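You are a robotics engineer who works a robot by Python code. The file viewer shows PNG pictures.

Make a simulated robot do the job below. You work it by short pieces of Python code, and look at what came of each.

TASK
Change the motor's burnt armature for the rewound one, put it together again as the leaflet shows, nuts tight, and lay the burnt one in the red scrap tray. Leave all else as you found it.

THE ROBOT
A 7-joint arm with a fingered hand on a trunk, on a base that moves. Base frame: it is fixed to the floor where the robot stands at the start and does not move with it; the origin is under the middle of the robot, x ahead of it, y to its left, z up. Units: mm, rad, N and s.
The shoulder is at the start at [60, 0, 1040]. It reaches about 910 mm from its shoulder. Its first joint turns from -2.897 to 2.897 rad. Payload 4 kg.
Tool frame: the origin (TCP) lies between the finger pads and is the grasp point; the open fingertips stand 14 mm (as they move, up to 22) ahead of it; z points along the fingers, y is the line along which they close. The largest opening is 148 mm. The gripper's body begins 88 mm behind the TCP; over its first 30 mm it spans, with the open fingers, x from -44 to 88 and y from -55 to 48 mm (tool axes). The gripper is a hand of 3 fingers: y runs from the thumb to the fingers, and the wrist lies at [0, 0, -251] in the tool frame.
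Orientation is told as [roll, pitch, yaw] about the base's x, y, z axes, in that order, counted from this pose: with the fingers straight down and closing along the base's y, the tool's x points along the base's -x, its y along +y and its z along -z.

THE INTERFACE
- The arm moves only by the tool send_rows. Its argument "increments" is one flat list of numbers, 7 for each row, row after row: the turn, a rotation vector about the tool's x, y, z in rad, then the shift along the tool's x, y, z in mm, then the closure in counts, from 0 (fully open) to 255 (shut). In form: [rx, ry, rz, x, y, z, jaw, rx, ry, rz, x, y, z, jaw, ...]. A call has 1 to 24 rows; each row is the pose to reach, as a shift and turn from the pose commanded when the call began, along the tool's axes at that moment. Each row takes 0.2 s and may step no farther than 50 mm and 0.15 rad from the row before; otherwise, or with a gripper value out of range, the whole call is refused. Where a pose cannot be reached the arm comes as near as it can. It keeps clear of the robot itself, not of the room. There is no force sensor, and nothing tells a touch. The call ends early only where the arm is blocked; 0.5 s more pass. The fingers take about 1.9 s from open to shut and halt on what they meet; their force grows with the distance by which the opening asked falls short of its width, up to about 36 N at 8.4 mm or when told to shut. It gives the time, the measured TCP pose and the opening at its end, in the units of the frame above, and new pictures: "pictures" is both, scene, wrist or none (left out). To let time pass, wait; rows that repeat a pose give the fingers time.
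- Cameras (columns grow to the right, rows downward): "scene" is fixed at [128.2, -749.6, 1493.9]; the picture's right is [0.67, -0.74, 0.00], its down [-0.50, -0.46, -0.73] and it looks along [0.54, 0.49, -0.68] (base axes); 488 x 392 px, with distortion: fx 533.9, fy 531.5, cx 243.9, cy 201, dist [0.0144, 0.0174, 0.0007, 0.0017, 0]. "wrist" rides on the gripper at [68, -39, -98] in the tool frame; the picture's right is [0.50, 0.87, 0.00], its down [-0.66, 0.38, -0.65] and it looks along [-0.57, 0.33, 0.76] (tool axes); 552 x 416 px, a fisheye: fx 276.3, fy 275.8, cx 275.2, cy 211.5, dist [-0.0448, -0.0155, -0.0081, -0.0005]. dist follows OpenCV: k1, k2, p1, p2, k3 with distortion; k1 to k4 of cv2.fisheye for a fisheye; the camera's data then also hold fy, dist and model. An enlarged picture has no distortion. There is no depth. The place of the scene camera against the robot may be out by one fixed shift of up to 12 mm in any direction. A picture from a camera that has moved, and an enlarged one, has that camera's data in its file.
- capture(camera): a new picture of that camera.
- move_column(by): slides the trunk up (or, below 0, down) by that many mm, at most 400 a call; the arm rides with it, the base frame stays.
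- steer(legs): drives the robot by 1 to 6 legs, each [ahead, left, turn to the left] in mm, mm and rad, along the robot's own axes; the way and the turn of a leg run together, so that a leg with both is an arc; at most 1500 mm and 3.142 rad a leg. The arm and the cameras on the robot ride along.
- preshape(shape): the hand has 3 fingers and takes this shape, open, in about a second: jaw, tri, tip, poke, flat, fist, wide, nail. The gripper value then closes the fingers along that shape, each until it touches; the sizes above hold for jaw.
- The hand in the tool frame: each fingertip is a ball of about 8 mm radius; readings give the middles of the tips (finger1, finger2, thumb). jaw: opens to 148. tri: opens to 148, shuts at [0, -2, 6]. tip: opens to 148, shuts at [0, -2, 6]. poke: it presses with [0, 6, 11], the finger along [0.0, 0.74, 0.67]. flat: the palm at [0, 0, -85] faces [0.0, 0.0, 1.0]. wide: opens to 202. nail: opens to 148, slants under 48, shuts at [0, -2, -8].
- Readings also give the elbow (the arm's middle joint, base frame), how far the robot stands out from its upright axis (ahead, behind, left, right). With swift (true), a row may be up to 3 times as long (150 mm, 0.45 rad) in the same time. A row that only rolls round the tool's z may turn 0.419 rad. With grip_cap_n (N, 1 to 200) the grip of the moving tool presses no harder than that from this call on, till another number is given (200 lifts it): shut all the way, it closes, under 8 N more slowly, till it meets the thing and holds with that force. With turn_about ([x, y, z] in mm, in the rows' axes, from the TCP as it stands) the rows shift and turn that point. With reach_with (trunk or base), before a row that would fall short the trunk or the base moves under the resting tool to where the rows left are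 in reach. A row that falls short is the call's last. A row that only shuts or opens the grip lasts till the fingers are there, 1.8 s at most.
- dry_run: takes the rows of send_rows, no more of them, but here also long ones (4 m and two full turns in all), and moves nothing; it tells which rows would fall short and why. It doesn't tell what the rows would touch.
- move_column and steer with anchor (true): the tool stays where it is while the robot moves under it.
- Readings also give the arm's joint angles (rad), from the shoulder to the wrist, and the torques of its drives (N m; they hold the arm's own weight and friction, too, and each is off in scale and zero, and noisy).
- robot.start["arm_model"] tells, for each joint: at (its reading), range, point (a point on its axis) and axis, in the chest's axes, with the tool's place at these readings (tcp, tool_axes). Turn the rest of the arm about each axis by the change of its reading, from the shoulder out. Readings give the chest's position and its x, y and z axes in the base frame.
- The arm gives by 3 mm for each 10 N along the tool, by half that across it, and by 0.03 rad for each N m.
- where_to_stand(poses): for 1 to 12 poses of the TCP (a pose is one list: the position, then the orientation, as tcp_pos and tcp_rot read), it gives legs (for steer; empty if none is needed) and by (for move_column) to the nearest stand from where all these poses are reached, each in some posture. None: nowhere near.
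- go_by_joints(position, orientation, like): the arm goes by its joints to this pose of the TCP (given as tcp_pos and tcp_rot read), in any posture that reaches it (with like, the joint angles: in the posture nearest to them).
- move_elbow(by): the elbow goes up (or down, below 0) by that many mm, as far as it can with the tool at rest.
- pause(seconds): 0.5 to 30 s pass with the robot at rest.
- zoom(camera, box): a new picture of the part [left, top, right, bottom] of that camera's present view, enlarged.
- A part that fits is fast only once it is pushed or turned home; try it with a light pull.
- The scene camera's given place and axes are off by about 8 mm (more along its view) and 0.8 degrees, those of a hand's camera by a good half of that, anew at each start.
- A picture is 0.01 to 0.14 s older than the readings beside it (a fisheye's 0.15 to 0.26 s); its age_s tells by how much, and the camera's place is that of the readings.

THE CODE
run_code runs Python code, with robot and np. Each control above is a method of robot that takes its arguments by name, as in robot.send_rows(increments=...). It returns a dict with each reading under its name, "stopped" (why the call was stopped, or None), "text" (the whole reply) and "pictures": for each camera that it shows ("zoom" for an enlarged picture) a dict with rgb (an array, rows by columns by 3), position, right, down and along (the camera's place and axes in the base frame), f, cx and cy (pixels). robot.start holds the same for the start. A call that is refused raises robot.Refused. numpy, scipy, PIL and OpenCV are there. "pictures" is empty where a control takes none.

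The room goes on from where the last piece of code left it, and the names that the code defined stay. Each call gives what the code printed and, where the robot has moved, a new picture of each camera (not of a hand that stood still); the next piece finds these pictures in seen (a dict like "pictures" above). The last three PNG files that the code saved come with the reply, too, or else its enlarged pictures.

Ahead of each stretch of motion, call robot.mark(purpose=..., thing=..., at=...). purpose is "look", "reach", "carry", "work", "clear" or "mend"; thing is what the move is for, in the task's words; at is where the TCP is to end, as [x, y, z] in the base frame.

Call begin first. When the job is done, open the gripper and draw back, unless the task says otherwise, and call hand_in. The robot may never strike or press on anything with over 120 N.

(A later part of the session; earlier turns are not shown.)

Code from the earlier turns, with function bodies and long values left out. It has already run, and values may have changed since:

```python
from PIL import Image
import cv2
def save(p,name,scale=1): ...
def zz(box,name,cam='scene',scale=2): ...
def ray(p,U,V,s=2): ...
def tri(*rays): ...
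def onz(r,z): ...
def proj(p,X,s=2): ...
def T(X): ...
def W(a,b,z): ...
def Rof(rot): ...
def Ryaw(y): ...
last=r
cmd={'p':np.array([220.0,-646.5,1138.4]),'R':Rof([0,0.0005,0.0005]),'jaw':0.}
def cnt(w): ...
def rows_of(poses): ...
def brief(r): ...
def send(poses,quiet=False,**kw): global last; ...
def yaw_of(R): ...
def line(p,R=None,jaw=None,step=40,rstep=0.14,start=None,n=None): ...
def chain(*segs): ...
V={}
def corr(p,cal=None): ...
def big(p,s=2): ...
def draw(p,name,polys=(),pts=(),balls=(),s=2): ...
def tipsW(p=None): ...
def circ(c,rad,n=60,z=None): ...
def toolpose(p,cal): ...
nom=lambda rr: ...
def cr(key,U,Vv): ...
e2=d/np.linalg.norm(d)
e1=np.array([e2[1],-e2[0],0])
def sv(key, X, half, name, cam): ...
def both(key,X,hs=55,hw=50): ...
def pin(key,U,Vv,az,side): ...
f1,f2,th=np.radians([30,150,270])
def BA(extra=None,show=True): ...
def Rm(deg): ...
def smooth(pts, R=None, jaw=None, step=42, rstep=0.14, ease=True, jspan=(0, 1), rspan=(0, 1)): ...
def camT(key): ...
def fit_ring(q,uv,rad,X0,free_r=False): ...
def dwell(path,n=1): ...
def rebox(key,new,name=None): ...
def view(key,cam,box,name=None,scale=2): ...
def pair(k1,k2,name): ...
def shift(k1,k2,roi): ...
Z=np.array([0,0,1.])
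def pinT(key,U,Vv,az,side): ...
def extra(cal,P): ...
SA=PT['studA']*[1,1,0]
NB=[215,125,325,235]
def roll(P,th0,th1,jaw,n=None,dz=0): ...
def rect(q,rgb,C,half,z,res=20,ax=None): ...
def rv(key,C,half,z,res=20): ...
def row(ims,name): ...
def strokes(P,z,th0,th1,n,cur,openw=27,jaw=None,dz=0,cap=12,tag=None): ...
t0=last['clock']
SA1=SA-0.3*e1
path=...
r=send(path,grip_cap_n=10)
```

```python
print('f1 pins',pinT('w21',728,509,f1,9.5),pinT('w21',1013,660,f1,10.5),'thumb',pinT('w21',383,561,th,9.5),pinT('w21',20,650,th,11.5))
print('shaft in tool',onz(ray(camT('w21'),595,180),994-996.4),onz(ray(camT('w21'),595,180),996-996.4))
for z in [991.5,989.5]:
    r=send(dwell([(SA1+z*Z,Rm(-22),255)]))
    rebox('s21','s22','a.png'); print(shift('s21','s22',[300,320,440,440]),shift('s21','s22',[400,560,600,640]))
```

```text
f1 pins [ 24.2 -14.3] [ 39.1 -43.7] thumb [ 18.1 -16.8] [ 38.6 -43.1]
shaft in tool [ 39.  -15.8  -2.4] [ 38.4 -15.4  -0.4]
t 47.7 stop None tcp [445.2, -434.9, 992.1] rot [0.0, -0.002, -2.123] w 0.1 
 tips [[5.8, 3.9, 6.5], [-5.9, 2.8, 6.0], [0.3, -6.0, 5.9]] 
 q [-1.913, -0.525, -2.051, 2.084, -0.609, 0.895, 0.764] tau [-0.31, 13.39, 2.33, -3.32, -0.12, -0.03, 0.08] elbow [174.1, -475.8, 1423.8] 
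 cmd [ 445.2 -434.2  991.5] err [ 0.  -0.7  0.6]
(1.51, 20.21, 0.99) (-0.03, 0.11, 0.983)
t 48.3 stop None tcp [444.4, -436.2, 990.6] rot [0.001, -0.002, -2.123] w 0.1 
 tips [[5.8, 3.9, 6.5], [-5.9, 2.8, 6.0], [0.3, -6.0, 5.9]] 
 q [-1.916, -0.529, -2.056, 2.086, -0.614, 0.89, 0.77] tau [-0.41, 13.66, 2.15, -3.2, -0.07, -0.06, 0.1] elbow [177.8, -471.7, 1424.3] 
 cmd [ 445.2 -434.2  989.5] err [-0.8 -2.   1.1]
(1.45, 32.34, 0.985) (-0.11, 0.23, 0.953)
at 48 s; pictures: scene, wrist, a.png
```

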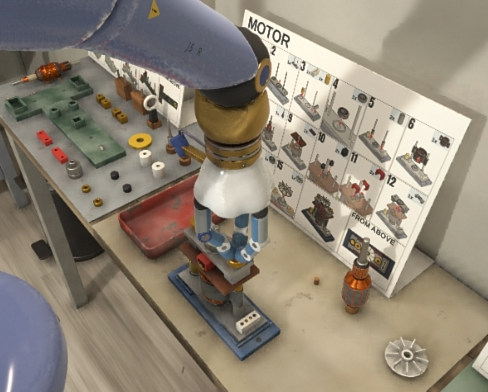

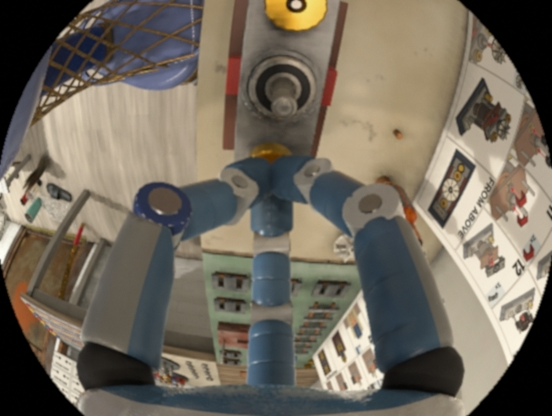

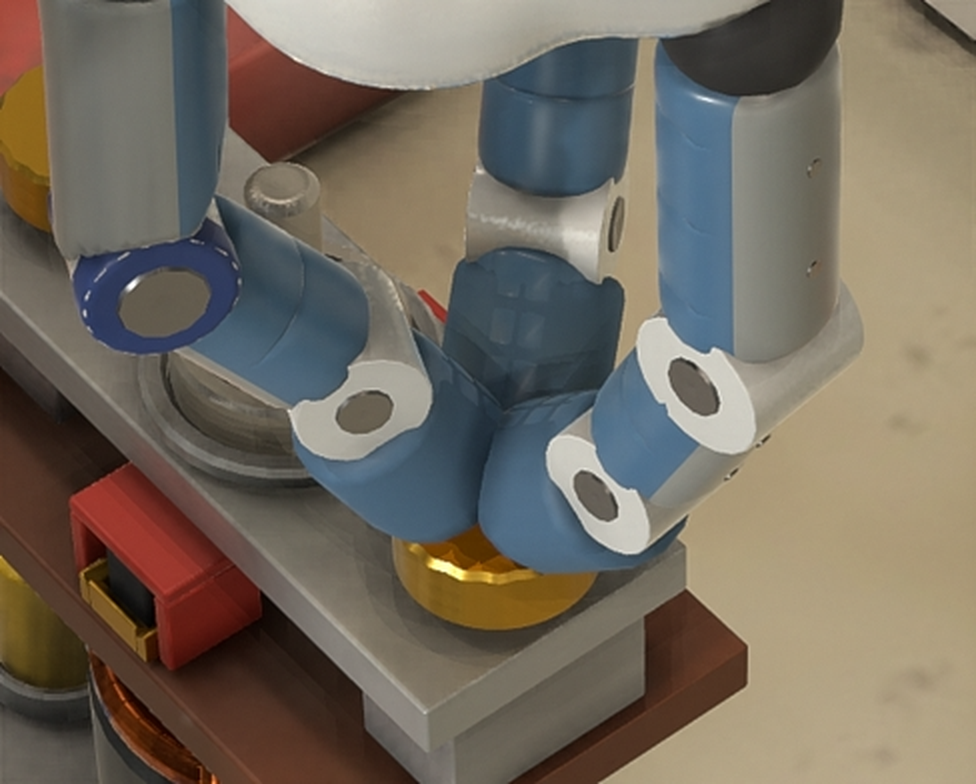

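```python
r=send(dwell([(SA1+987*Z,Rm(-22),255)]))
rebox('s21','s23','a.png'); print(shift('s22','s23',[300,350,440,470]),shift('s22','s23',[400,570,600,640]))
```

```text
t 48.8 stop None tcp [445.2, -434.9, 990.0] rot [0.001, -0.002, -2.123] w 0.1 
 tips [[5.8, 3.9, 6.5], [-5.9, 2.8, 6.0], [0.3, -6.0, 5.9]] 
 q [-1.92, -0.531, -2.058, 2.087, -0.618, 0.887, 0.771] tau [0.33, 12.46, 1.83, -2.54, -0.05, 0.07, 0.06] elbow [177.8, -471.7, 1424.3] 
 cmd [ 445.2 -434.2  987. ] err [ 0.  -0.7  3. ]
(0.46, 4.14, 0.993) (-0.11, 0.15, 0.993)
at 49 s; pictures: scene, wrist, a.png
```

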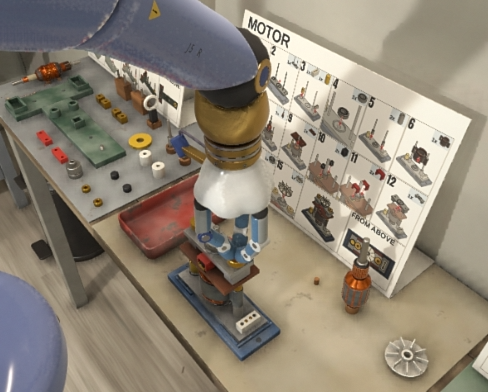

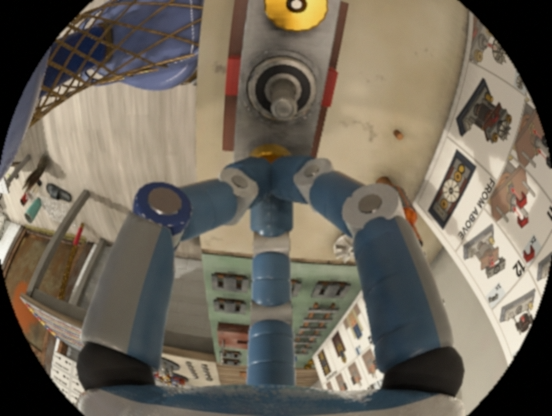

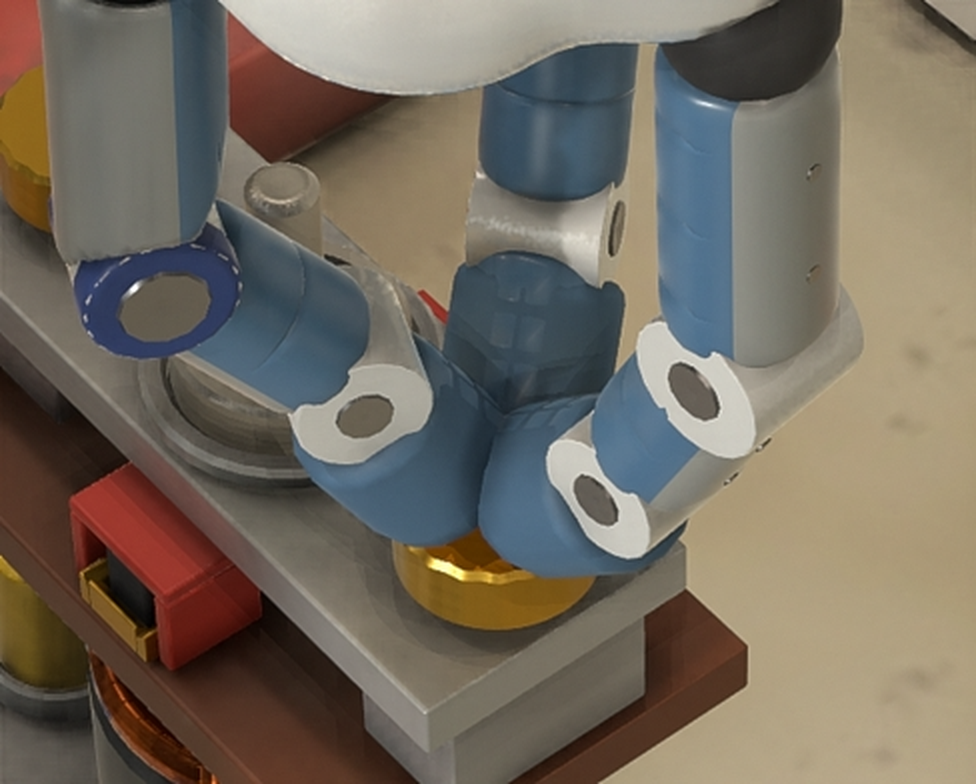

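```python
sv('snA0',SA+966*Z,20,None,'scene')
r=send(dwell(roll(SA1+987*Z,-22,98,255,n=8)))
rebox('snA0','snA1'); pair('snA0','snA1','b.png'); rebox('s21','s24','a.png')
```

```text
t 50.8 stop None tcp [446.6, -433.7, 989.6] rot [0.006, -0.002, -0.034] w 0.1 
 tips [[4.6, 4.0, 5.6], [-5.9, 2.8, 6.0], [0.3, -6.0, 5.9]] 
 q [-1.747, -0.908, -1.682, 2.086, -1.005, 1.178, -0.998] tau [-0.01, 13.85, 2.22, -1.62, -0.36, 0.31, -0.01] elbow [167.6, -568.2, 1344.8] 
 cmd [ 445.2 -434.2  987. ] err [1.4 0.5 2.6]
at 51 s; pictures: scene, wrist, b.png, a.png
```

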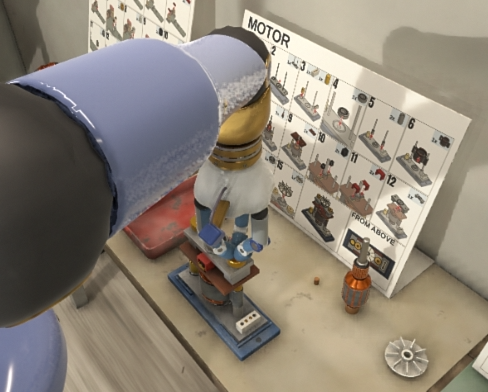

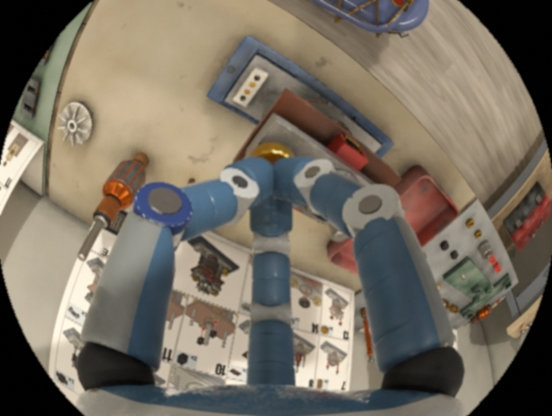

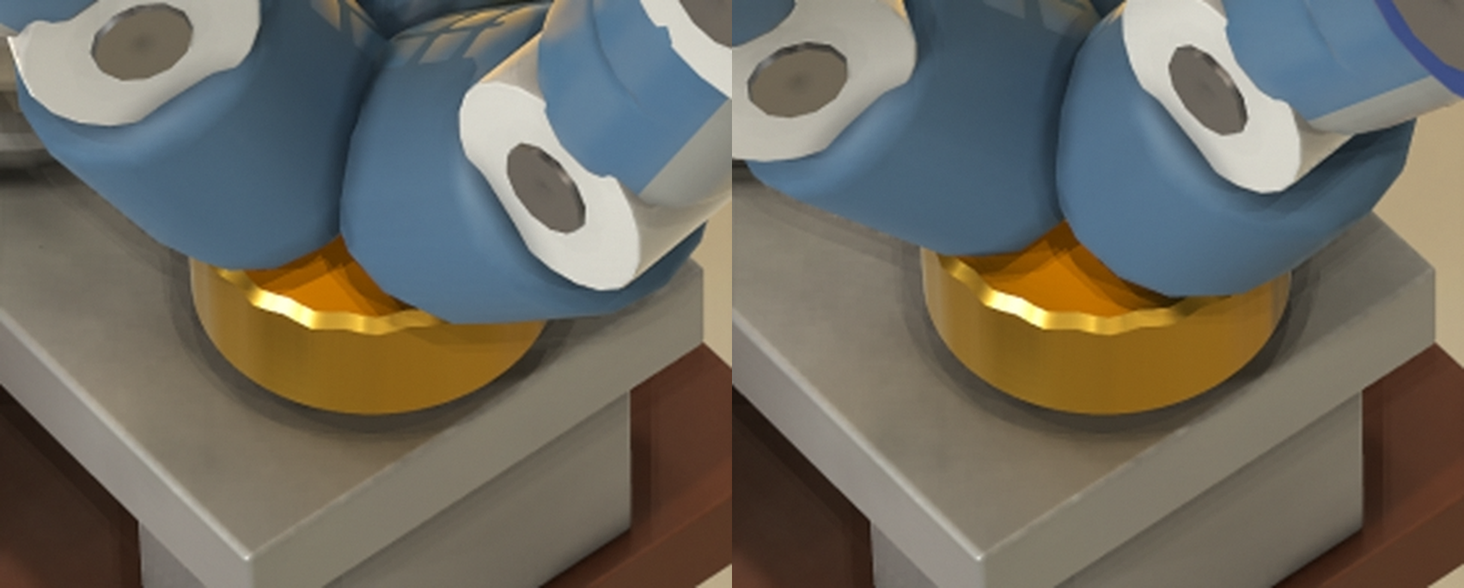

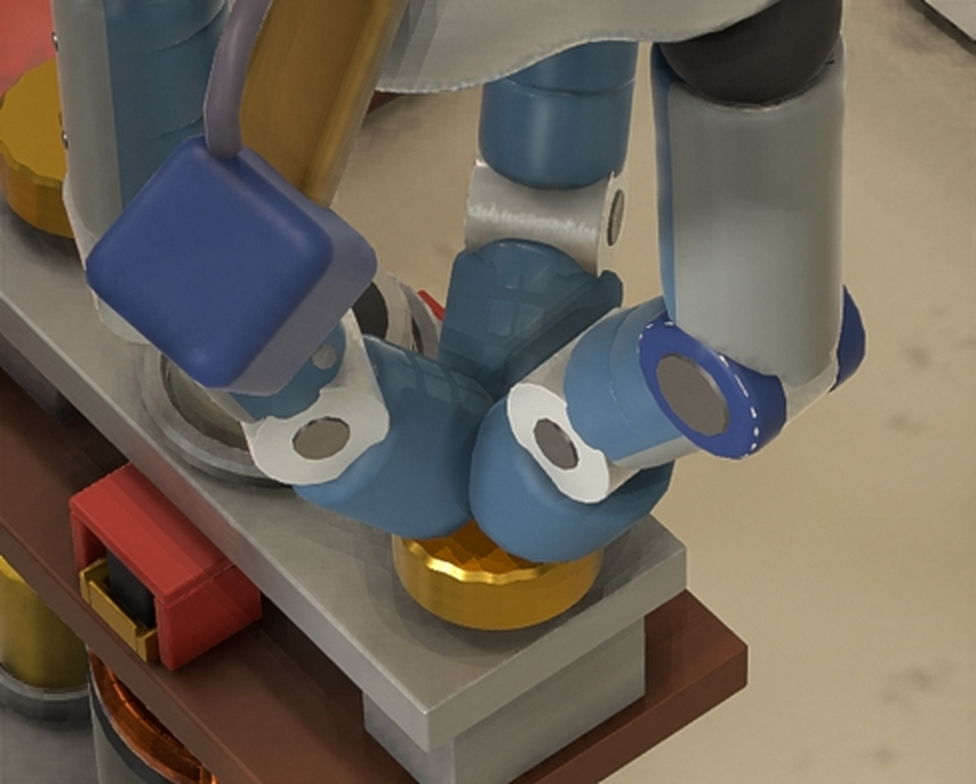

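```python
print(shift('snA0','snA1',[380,470,640,590]),shift('snA0','snA1',[330,380,540,460]))
r=send(dwell(roll(SA1+987*Z,98,128,255,n=2)))
rebox('snA0','snA2'); pair('snA1','snA2','b.png')
print(shift('snA1','snA2',[380,470,640,590]))
```

```text
(-0.23, 0.07, 0.997) (-0.56, 0.19, 0.967)
t 51.6 stop None tcp [446.4, -434.7, 990.2] rot [-0.003, 0.0, 0.491] w 0.1 
 tips [[4.6, 4.0, 5.6], [-5.9, 2.8, 6.0], [0.3, -6.0, 5.9]] 
 q [-1.738, -0.99, -1.623, 2.091, -1.075, 1.255, -1.468] tau [0.37, 14.41, 2.69, -1.57, -0.23, 0.2, 0.1] elbow [167.7, -581.4, 1324.5] 
 cmd [ 445.2 -434.2  987. ] err [ 1.2 -0.5  3.2]
(-0.43, -0.01, 0.996)
at 52 s; pictures: scene, wrist, b.png
```

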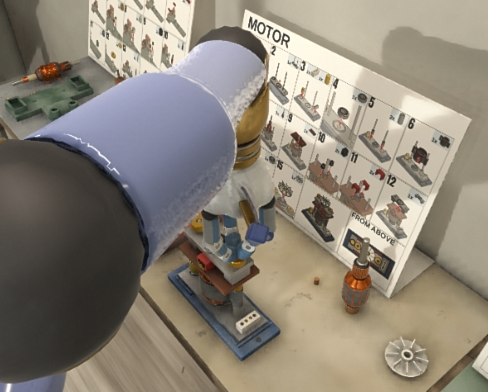

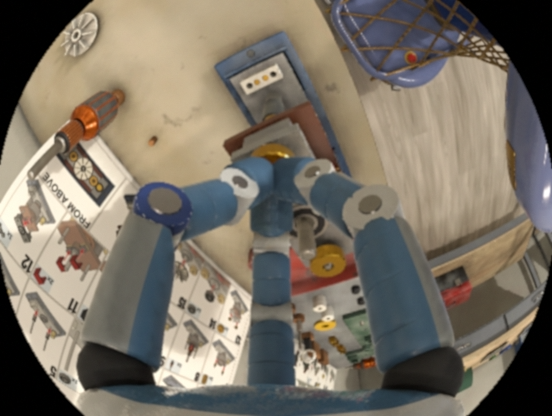

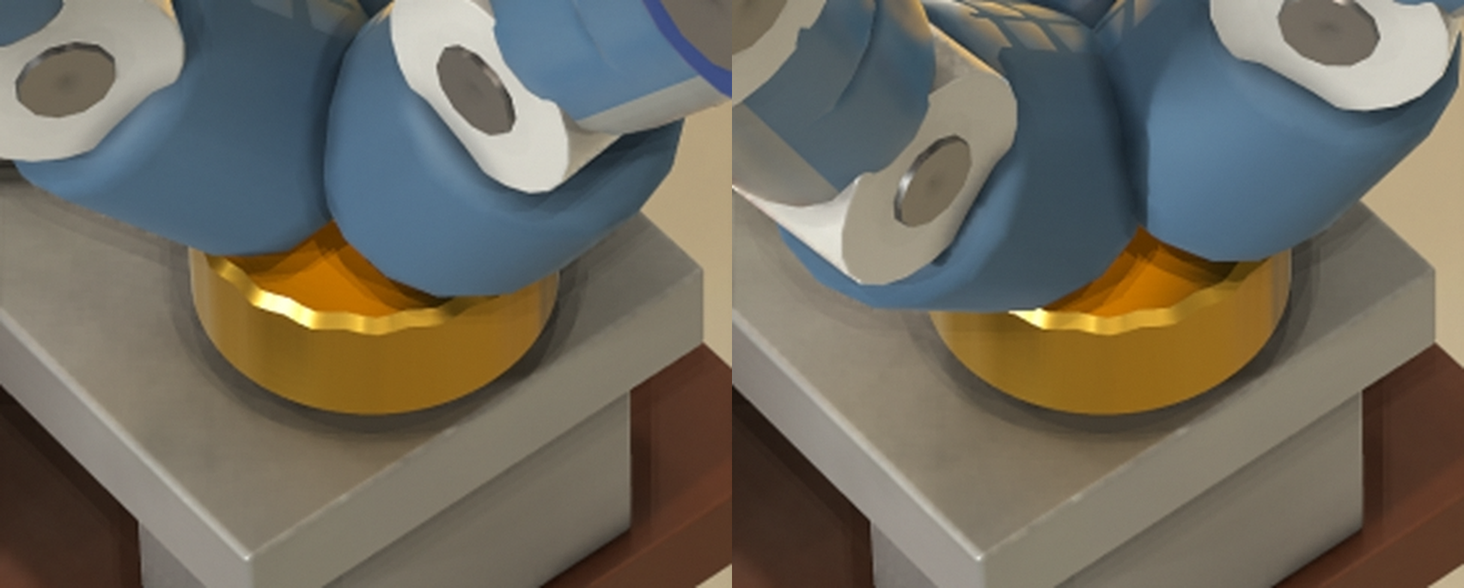

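```python
r=send(dwell([(SA1+984*Z,Rm(128),255)]+roll(SA1+984*Z,128,158,255,n=2)))
rebox('snA0','snA3'); pair('snA2','snA3','b.png')
print(shift('snA1','snA3',[380,470,640,590]))
```

```text
t 52.5 stop None tcp [446.6, -434.3, 990.2] rot [-0.001, -0.003, 1.018] w 0.1 
 tips [[4.6, 4.0, 5.6], [-5.9, 2.8, 6.0], [0.3, -6.0, 5.9]] 
 q [-1.737, -1.068, -1.574, 2.087, -1.127, 1.326, -1.96] tau [0.1, 13.37, 2.29, -1.41, -0.56, -0.33, 0.0] elbow [170.3, -593.4, 1304.1] 
 cmd [ 445.2 -434.2  984. ] err [ 1.4 -0.1  6.2]
(-0.4, -0.55, 0.963)
at 53 s; pictures: scene, wrist, b.png
```

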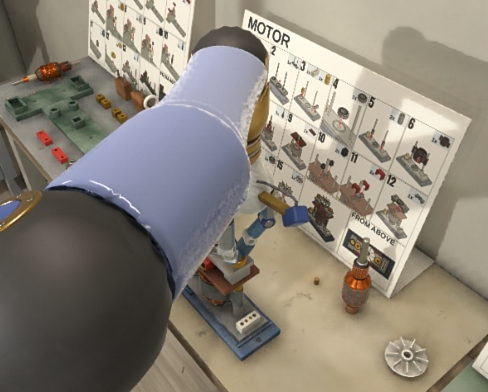

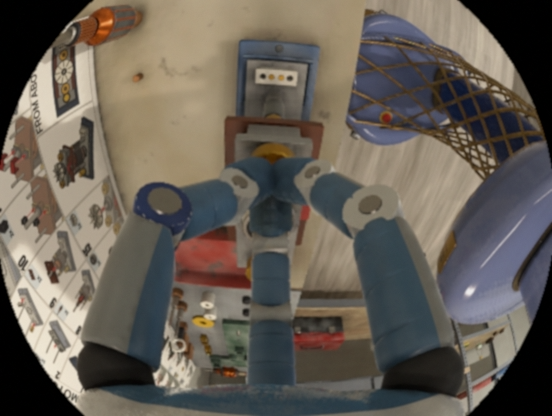

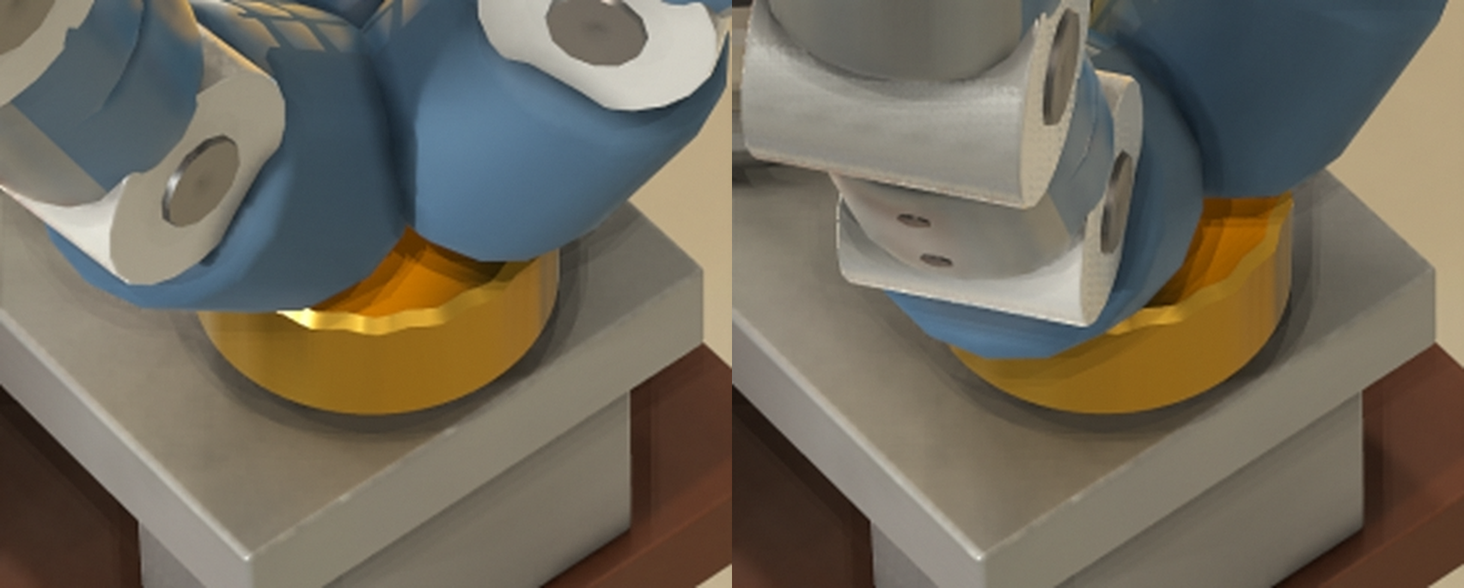

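```python
def nutside(key,C,res=25):
    # vertical plane through the stud, facing the scene camera
    q=corr(V[key]); n=q['position']-C; n[2]=0; n/=np.linalg.norm(n); h=np.array([-n[1],n[0],0])
    X,Y=np.meshgrid(np.arange(-22,22,1/res),np.arange(-22,22,1/res))
    P=C+X.ravel()[:,None]*h+(955-Y.ravel())[:,None]*Z
    uv=proj(q,P,1).astype(np.float32)
    return cv2.remap(V[key]['rgb'],uv[:,0].reshape(X.shape),uv[:,1].reshape(X.shape),cv2.INTER_CUBIC)
ims=[nutside(k,SA,12) for k in ['s11','s19','s20','snA1']]
row(ims,'a.png')
def sh_im(a,b,roi,m=15):
    a=cv2.cvtColor(a,cv2.COLOR_RGB2GRAY).astype(np.float32); b=cv2.cvtColor(b,cv2.COLOR_RGB2GRAY).astype(np.float32)
    l,t,r_,b_=roi; res=cv2.matchTemplate(b[t-m:b_+m,l-m:r_+m],a[t:b_,l:r_],cv2.TM_CCOEFF_NORMED); _,mx,_,(x,y)=cv2.minMaxLoc(res); return x-m,y-m,round(mx,2)
for im in ims:
    hsv=cv2.cvtColor(im,cv2.COLOR_RGB2HSV); m=(hsv[...,1]>150)&(hsv[...,0]>12)&(hsv[...,0]<32)
    col=m[:,244:284].mean(1); print(np.where(col>0.5)[0].max()/12)
```

```text
24.916666666666668
24.5
24.333333333333332
24.166666666666668
at 53 s; pictures: none, as the robot has not moved
```

```python
robot.mark(purpose='work',thing='right nut',at=list(SA1+977*Z))
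path=[(SA1+993*Z,Rm(158),255)]+roll(SA1+993*Z,158,-30,255,n=8)+[(SA1+993*Z,Rm(-38),cnt(28)),(SA1+992*Z,Rm(-46),cnt(28)),(SA1+984*Z,Rm(-53),cnt(28)),(SA1+976.8*Z,Rm(-56),cnt(28))]
r=send(path+[(SA1+976.8*Z,Rm(-56),cnt(12))],grip_cap_n=16)
view('wn4','wrist',NB)
r=send(dwell(roll(SA1+976.8*Z,-56,-6,cnt(12),dz=1.2)))
view('wn5','wrist',NB); pair('wn4','wn5','b.png'); rebox('snA0','snA4','a.png')
def nuth(key,C):
    im=nutside(key,C,25); hsv=cv2.cvtColor(im,cv2.COLOR_RGB2HSV); m=(hsv[...,1]>150)&(hsv[...,0]>12)&(hsv[...,0]<32)
    col=m[:,510:590].mean(1); return np.where(col>0.5)[0].max()/25
print([nuth(k,SA) for k in ['s11','s19','s20','snA1','snA4']])
```

```text
t 56.5 stop None tcp [445.4, -434.4, 977.3] rot [0.0, -0.002, -2.714] w 19.0 
 tips [[14.6, 7.9, 7.0], [-15.5, 7.6, 5.6], [-0.1, -16.7, 5.8]] 
 q [-2.035, -0.48, -2.22, 2.101, -0.536, 0.813, 1.29] tau [0.25, 14.8, 1.53, -3.8, -0.23, 0.06, 0.02] elbow [191.2, -453.7, 1428.5] 
 cmd [ 445.2 -434.2  976.8] err [ 0.2 -0.2  0.5]
t 57.6 stop None tcp [443.9, -434.8, 978.7] rot [0.003, -0.007, -1.847] w 19.3 
 tips [[14.9, 8.5, 6.1], [-15.5, 7.6, 5.6], [-0.7, -16.8, 5.4]] 
 q [-1.897, -0.592, -2.019, 2.105, -0.71, 0.89, 0.574] tau [-1.23, 15.81, 3.24, -4.39, -0.05, -0.21, 0.05] elbow [181.8, -488.6, 1412.2] 
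 cmd [ 445.2 -434.2  978. ] err [-1.3 -0.6  0.7]
[np.float64(24.92), np.float64(24.56), np.float64(24.4), np.float64(24.2), np.float64(23.96)]
at 58 s; pictures: scene, wrist, b.png, a.png
```

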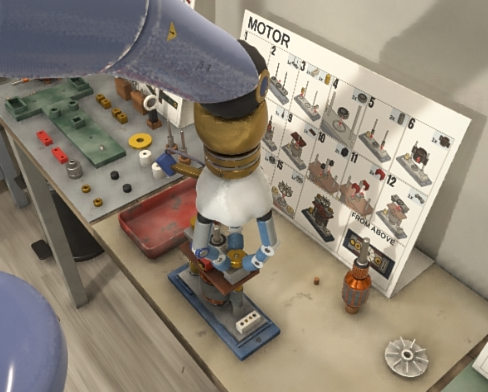

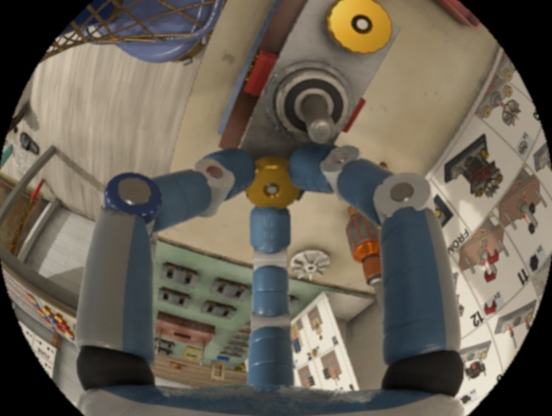

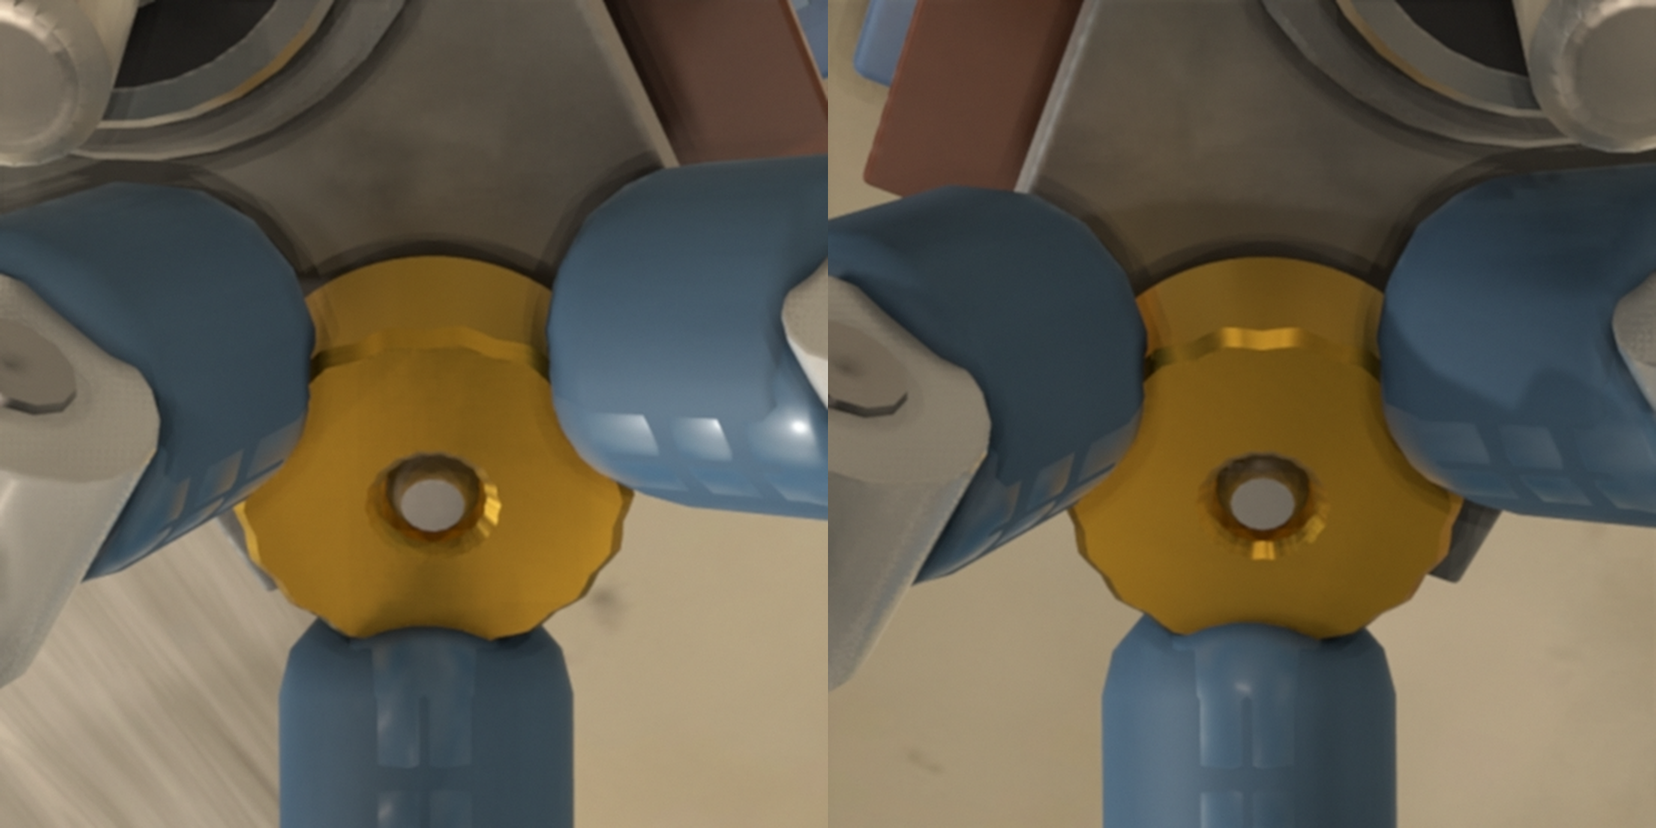

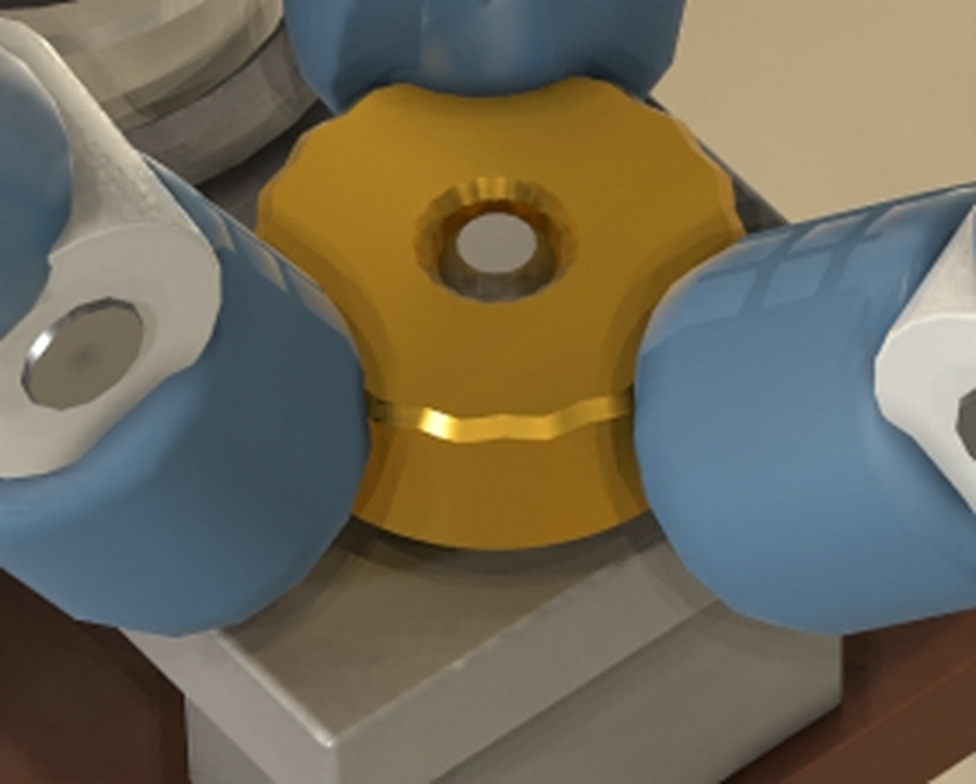

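```python
NA=5  # strokes so far on the right nut
def stroke(P,z,th0,th1,cur,dz=0.8,openw=27,shut=12,cap=16):
    p=P+z*Z
    path=[(cmd['p'],Rm(cur),cnt(openw))]+roll(p,cur,th0,cnt(openw))+[(p,Rm(th0),cnt(shut))]+roll(p,th0,th1,cnt(shut),dz=dz)
    return send(path,quiet=True,grip_cap_n=cap)
for i in range(5):
    r=stroke(SA1,977.2,-58,-6,-6); NA+=1
    rebox('snA0','snA5','a.png'); h=nuth('snA5',SA)
    print(NA,r['clock'],'h',round(24.92-h,2),'w',r['grip_width'],r['tcp_pos'],r['joint torques'])
view('wn6','wrist',NB,'b.png')
```

```text
6 61.3 h 1.08 w 19.7 [445.4, -436.4, 978.8] [-0.55, 14.8, 2.75, -3.82, -0.1, 0.02, 0.07]
7 64.8 h 1.24 w 20.0 [445.7, -434.5, 978.1] [1.45, 16.35, 2.88, -5.03, -0.57, -0.08, 0.05]
8 68.0 h 1.32 w 22.2 [445.4, -435.7, 977.8] [-1.17, 14.16, 2.59, -3.07, 0.16, 0.47, 0.05]
9 70.9 h 1.4 w 23.4 [446.4, -434.8, 978.7] [-0.28, 15.13, 2.65, -3.36, -0.06, 0.2, 0.08]
10 73.4 h 1.56 w 24.1 [446.2, -434.7, 978.7] [0.11, 14.97, 3.05, -3.81, -0.31, 0.18, 0.0]
at 73 s; pictures: scene, wrist, a.png, b.png
```

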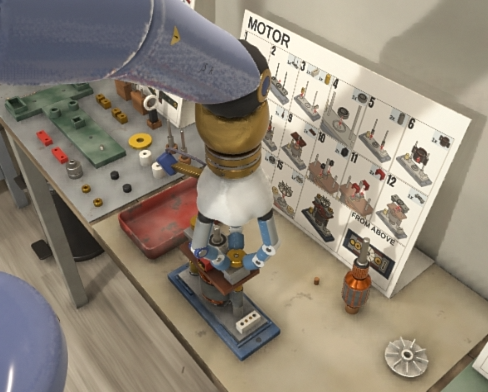

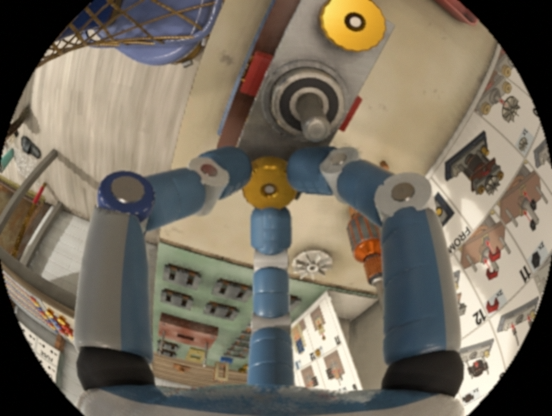

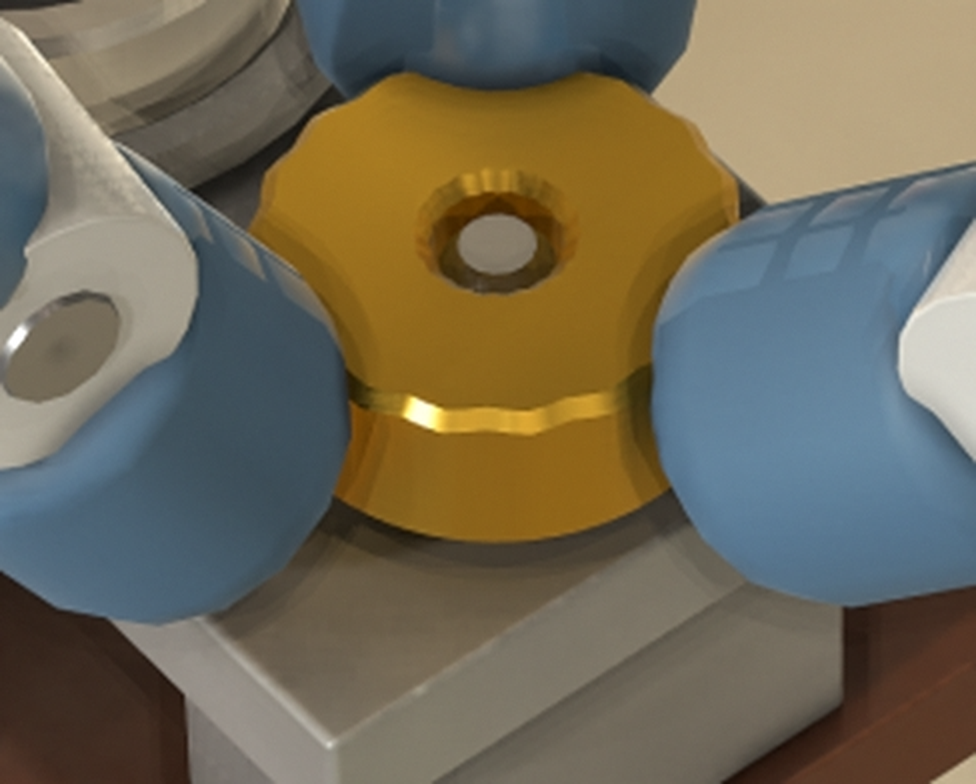

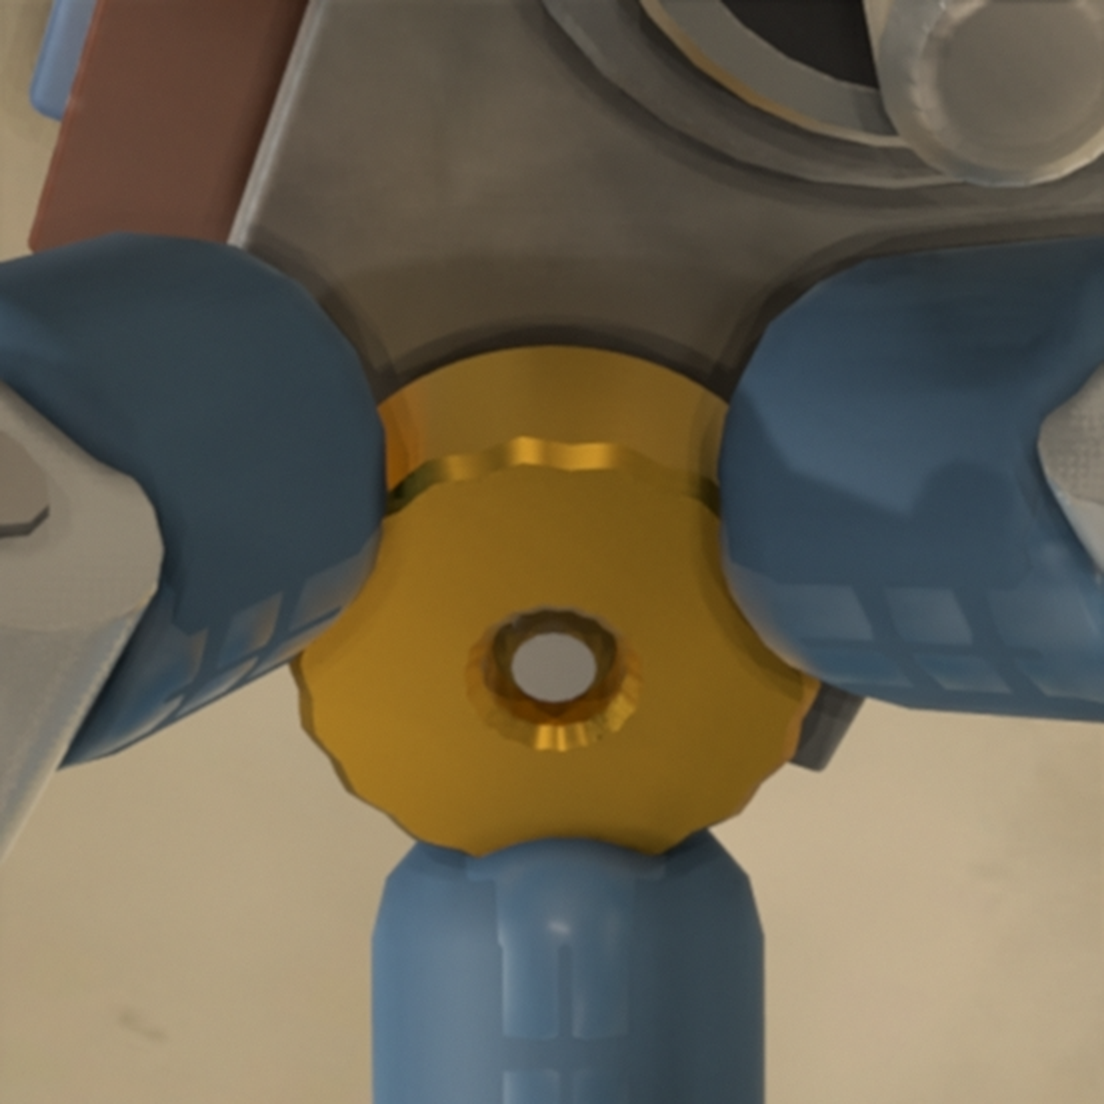

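```python
hs=[1.56]; cur=-6
for i in range(8):
    z=976.6+hs[-1]-0.3-0.3
    r=stroke(SA1,z,-60,-3,cur,dz=1.0,openw=28,shut=11); NA+=1; cur=-3
    rebox('snA0','snA5','a.png'); h=24.92-nuth('snA5',SA); hs.append(h)
    print(NA,r['clock'],'h',round(h,2),'w',r['grip_width'],r['tcp_pos'],r['joint torques'])
    if hs[-1]-hs[-2]>0.33 or (len(hs)>2 and hs[-1]-hs[-3]<0.08): break
view('wn6','wrist',NB,'b.png')
```

```text
11 75.9 h 1.64 w 23.8 [445.6, -434.7, 980.5] [-0.25, 14.27, 2.77, -3.61, -0.17, 0.24, 0.02]
12 78.9 h 2.24 w 22.6 [445.6, -435.0, 979.1] [0.14, 15.86, 3.59, -3.99, -0.21, -0.52, -0.01]
at 79 s; pictures: scene, wrist, a.png, b.png
```

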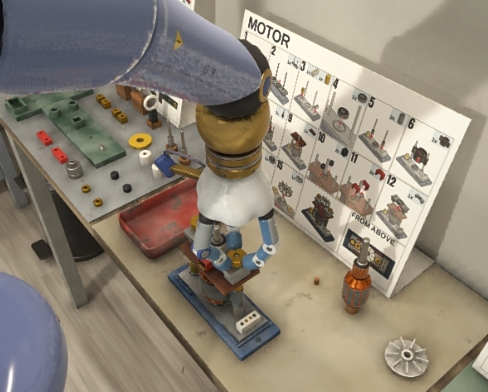

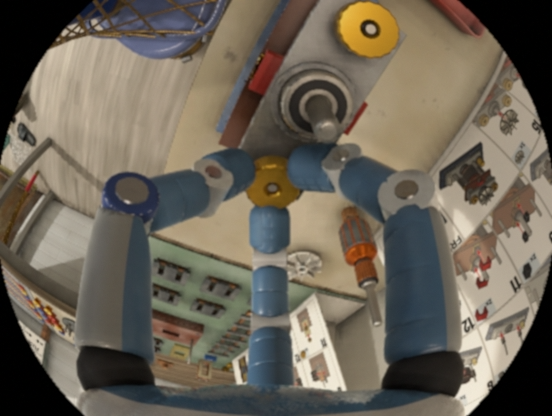

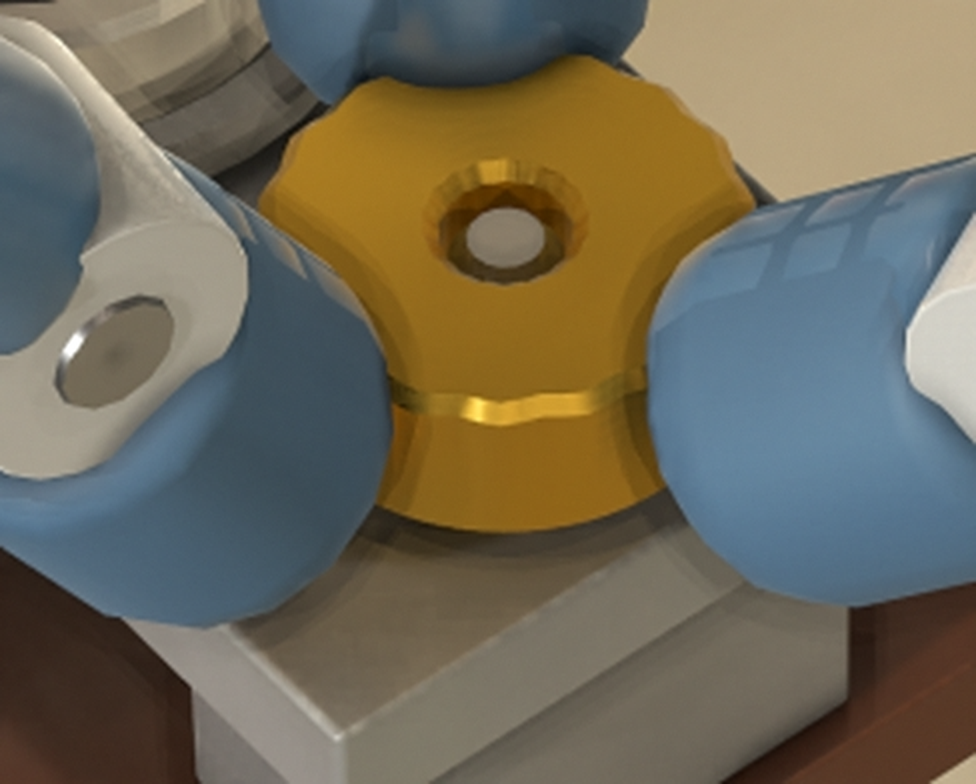

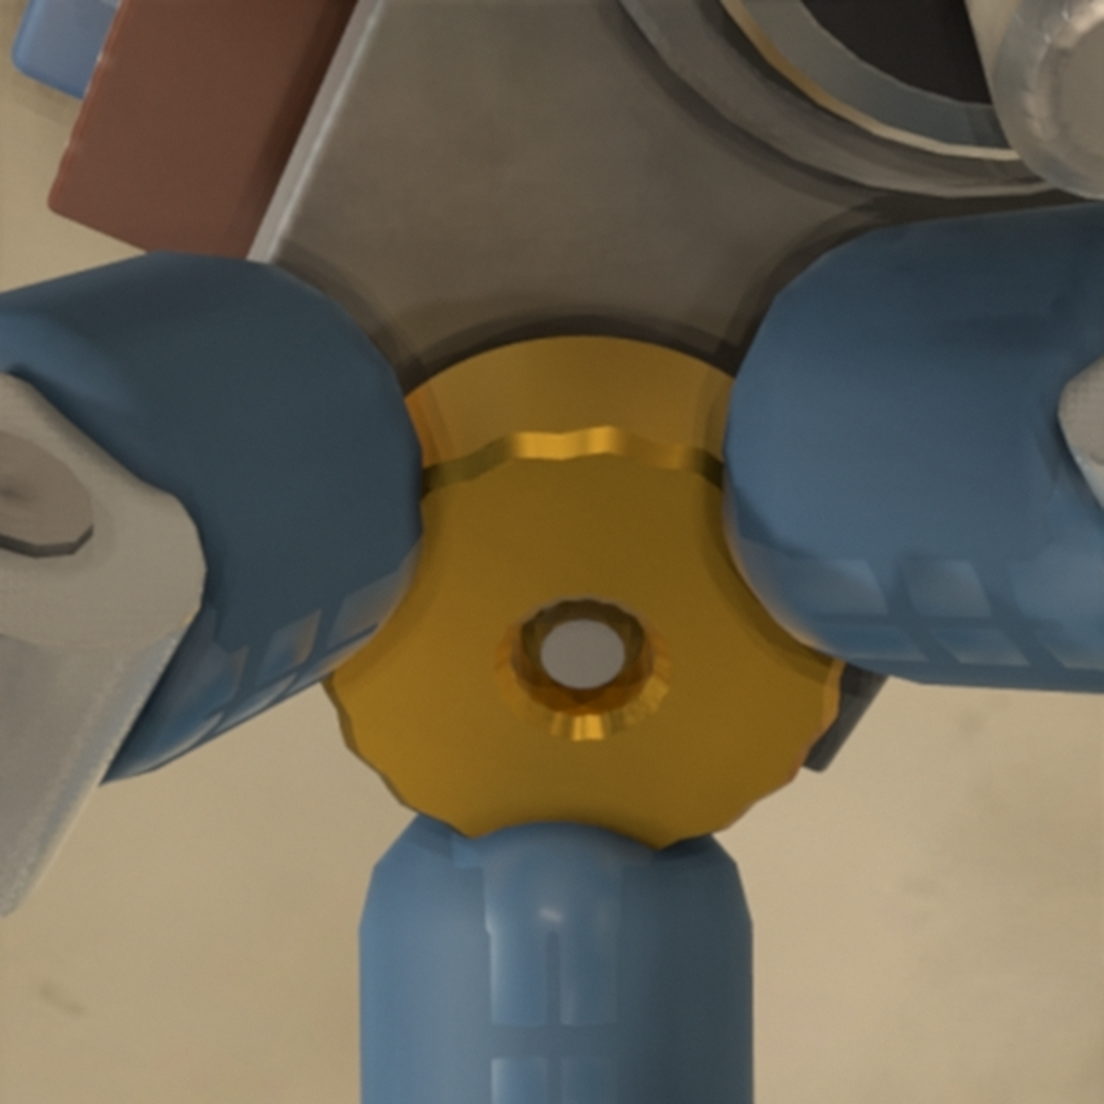

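```python
def nuth2(key,ref='snA0',roi=(230,660,470,770),u0=497):
    dx,dy,c=shift(ref,key,roi)
    im=np.array(big(V[key])); hsv=cv2.cvtColor(im,cv2.COLOR_RGB2HSV).astype(float)
    u=int(u0+dx); s=(hsv[300:640,u-25:u+25,1]).mean(1); thr=(s[-15:].mean()+s.max())/2
    k=np.where(s>thr)[0].max(); v=300+k+(s[k]-thr)/(s[k]-s[k+1])
    q=corr(V[key]); sc=np.linalg.norm(np.diff(proj(q,np.array([SA+966*Z,SA+967*Z])),axis=0))
    return -(v-dy)/sc,(dx,dy,c)
H0=nuth2('snA0')[0]-0.5
print([(round(nuth2(k)[0]-H0,2),nuth2(k)[1]) for k in ['snA0','snA1','snA4','snA5']])
hs=[nuth2('snA5')[0]-H0]
for i in range(6):
    z=976.5+hs[-1]-0.5
    r=stroke(SA1,z,-60,-5,cur,dz=1.0,openw=30,shut=11,cap=12); NA+=1; cur=-5
    rebox('snA0','snA5','a.png'); h,d=nuth2('snA5'); hs.append(h-H0)
    print(NA,r['clock'],'h',round(hs[-1],2),d,'w',r['grip_width'],r['tcp_pos'],r['joint torques'])
    if hs[-1]-hs[-2]>0.33 or (len(hs)>2 and hs[-1]-hs[-3]<0.08): break
view('wn6','wrist',NB,'b.png')
```

```text
[(np.float64(0.5), (0.0, -0.0, 1.0)), (np.float64(0.51), (-0.15, 0.22, 0.993)), (np.float64(0.8), (0.13, 1.95, 0.864)), (np.float64(1.52), (8.91, -4.48, 0.855))]
13 82.3 h 1.85 (1.66, 3.6, 0.847) w 20.8 [445.5, -434.7, 979.0] [-0.75, 14.7, 2.77, -3.73, -0.02, 0.11, 0.07]
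14 85.6 h 1.93 (0.64, 2.29, 0.866) w 19.3 [445.1, -435.3, 978.8] [-0.55, 14.56, 2.58, -4.05, -0.18, 0.01, 0.08]
15 89.3 h 2.14 (1.79, 3.47, 0.852) w 20.4 [445.5, -435.7, 978.7] [0.7, 14.44, 3.2, -4.02, -0.16, 0.04, 0.02]
16 92.6 h 2.26 (2.11, 3.18, 0.866) w 19.6 [445.4, -435.5, 979.3] [0.26, 14.35, 2.06, -3.95, -0.45, -0.07, 0.06]
17 96.5 h 2.37 (2.28, 3.15, 0.868) w 21.0 [445.2, -435.8, 978.9] [0.3, 15.18, 2.71, -4.57, -0.44, -0.2, 0.05]
18 100.0 h 2.52 (2.08, 3.32, 0.861) w 20.4 [445.2, -435.3, 979.0] [0.1, 13.91, 2.42, -3.95, -0.28, -0.11, 0.07]
at 100 s; pictures: scene, wrist, a.png, b.png
```

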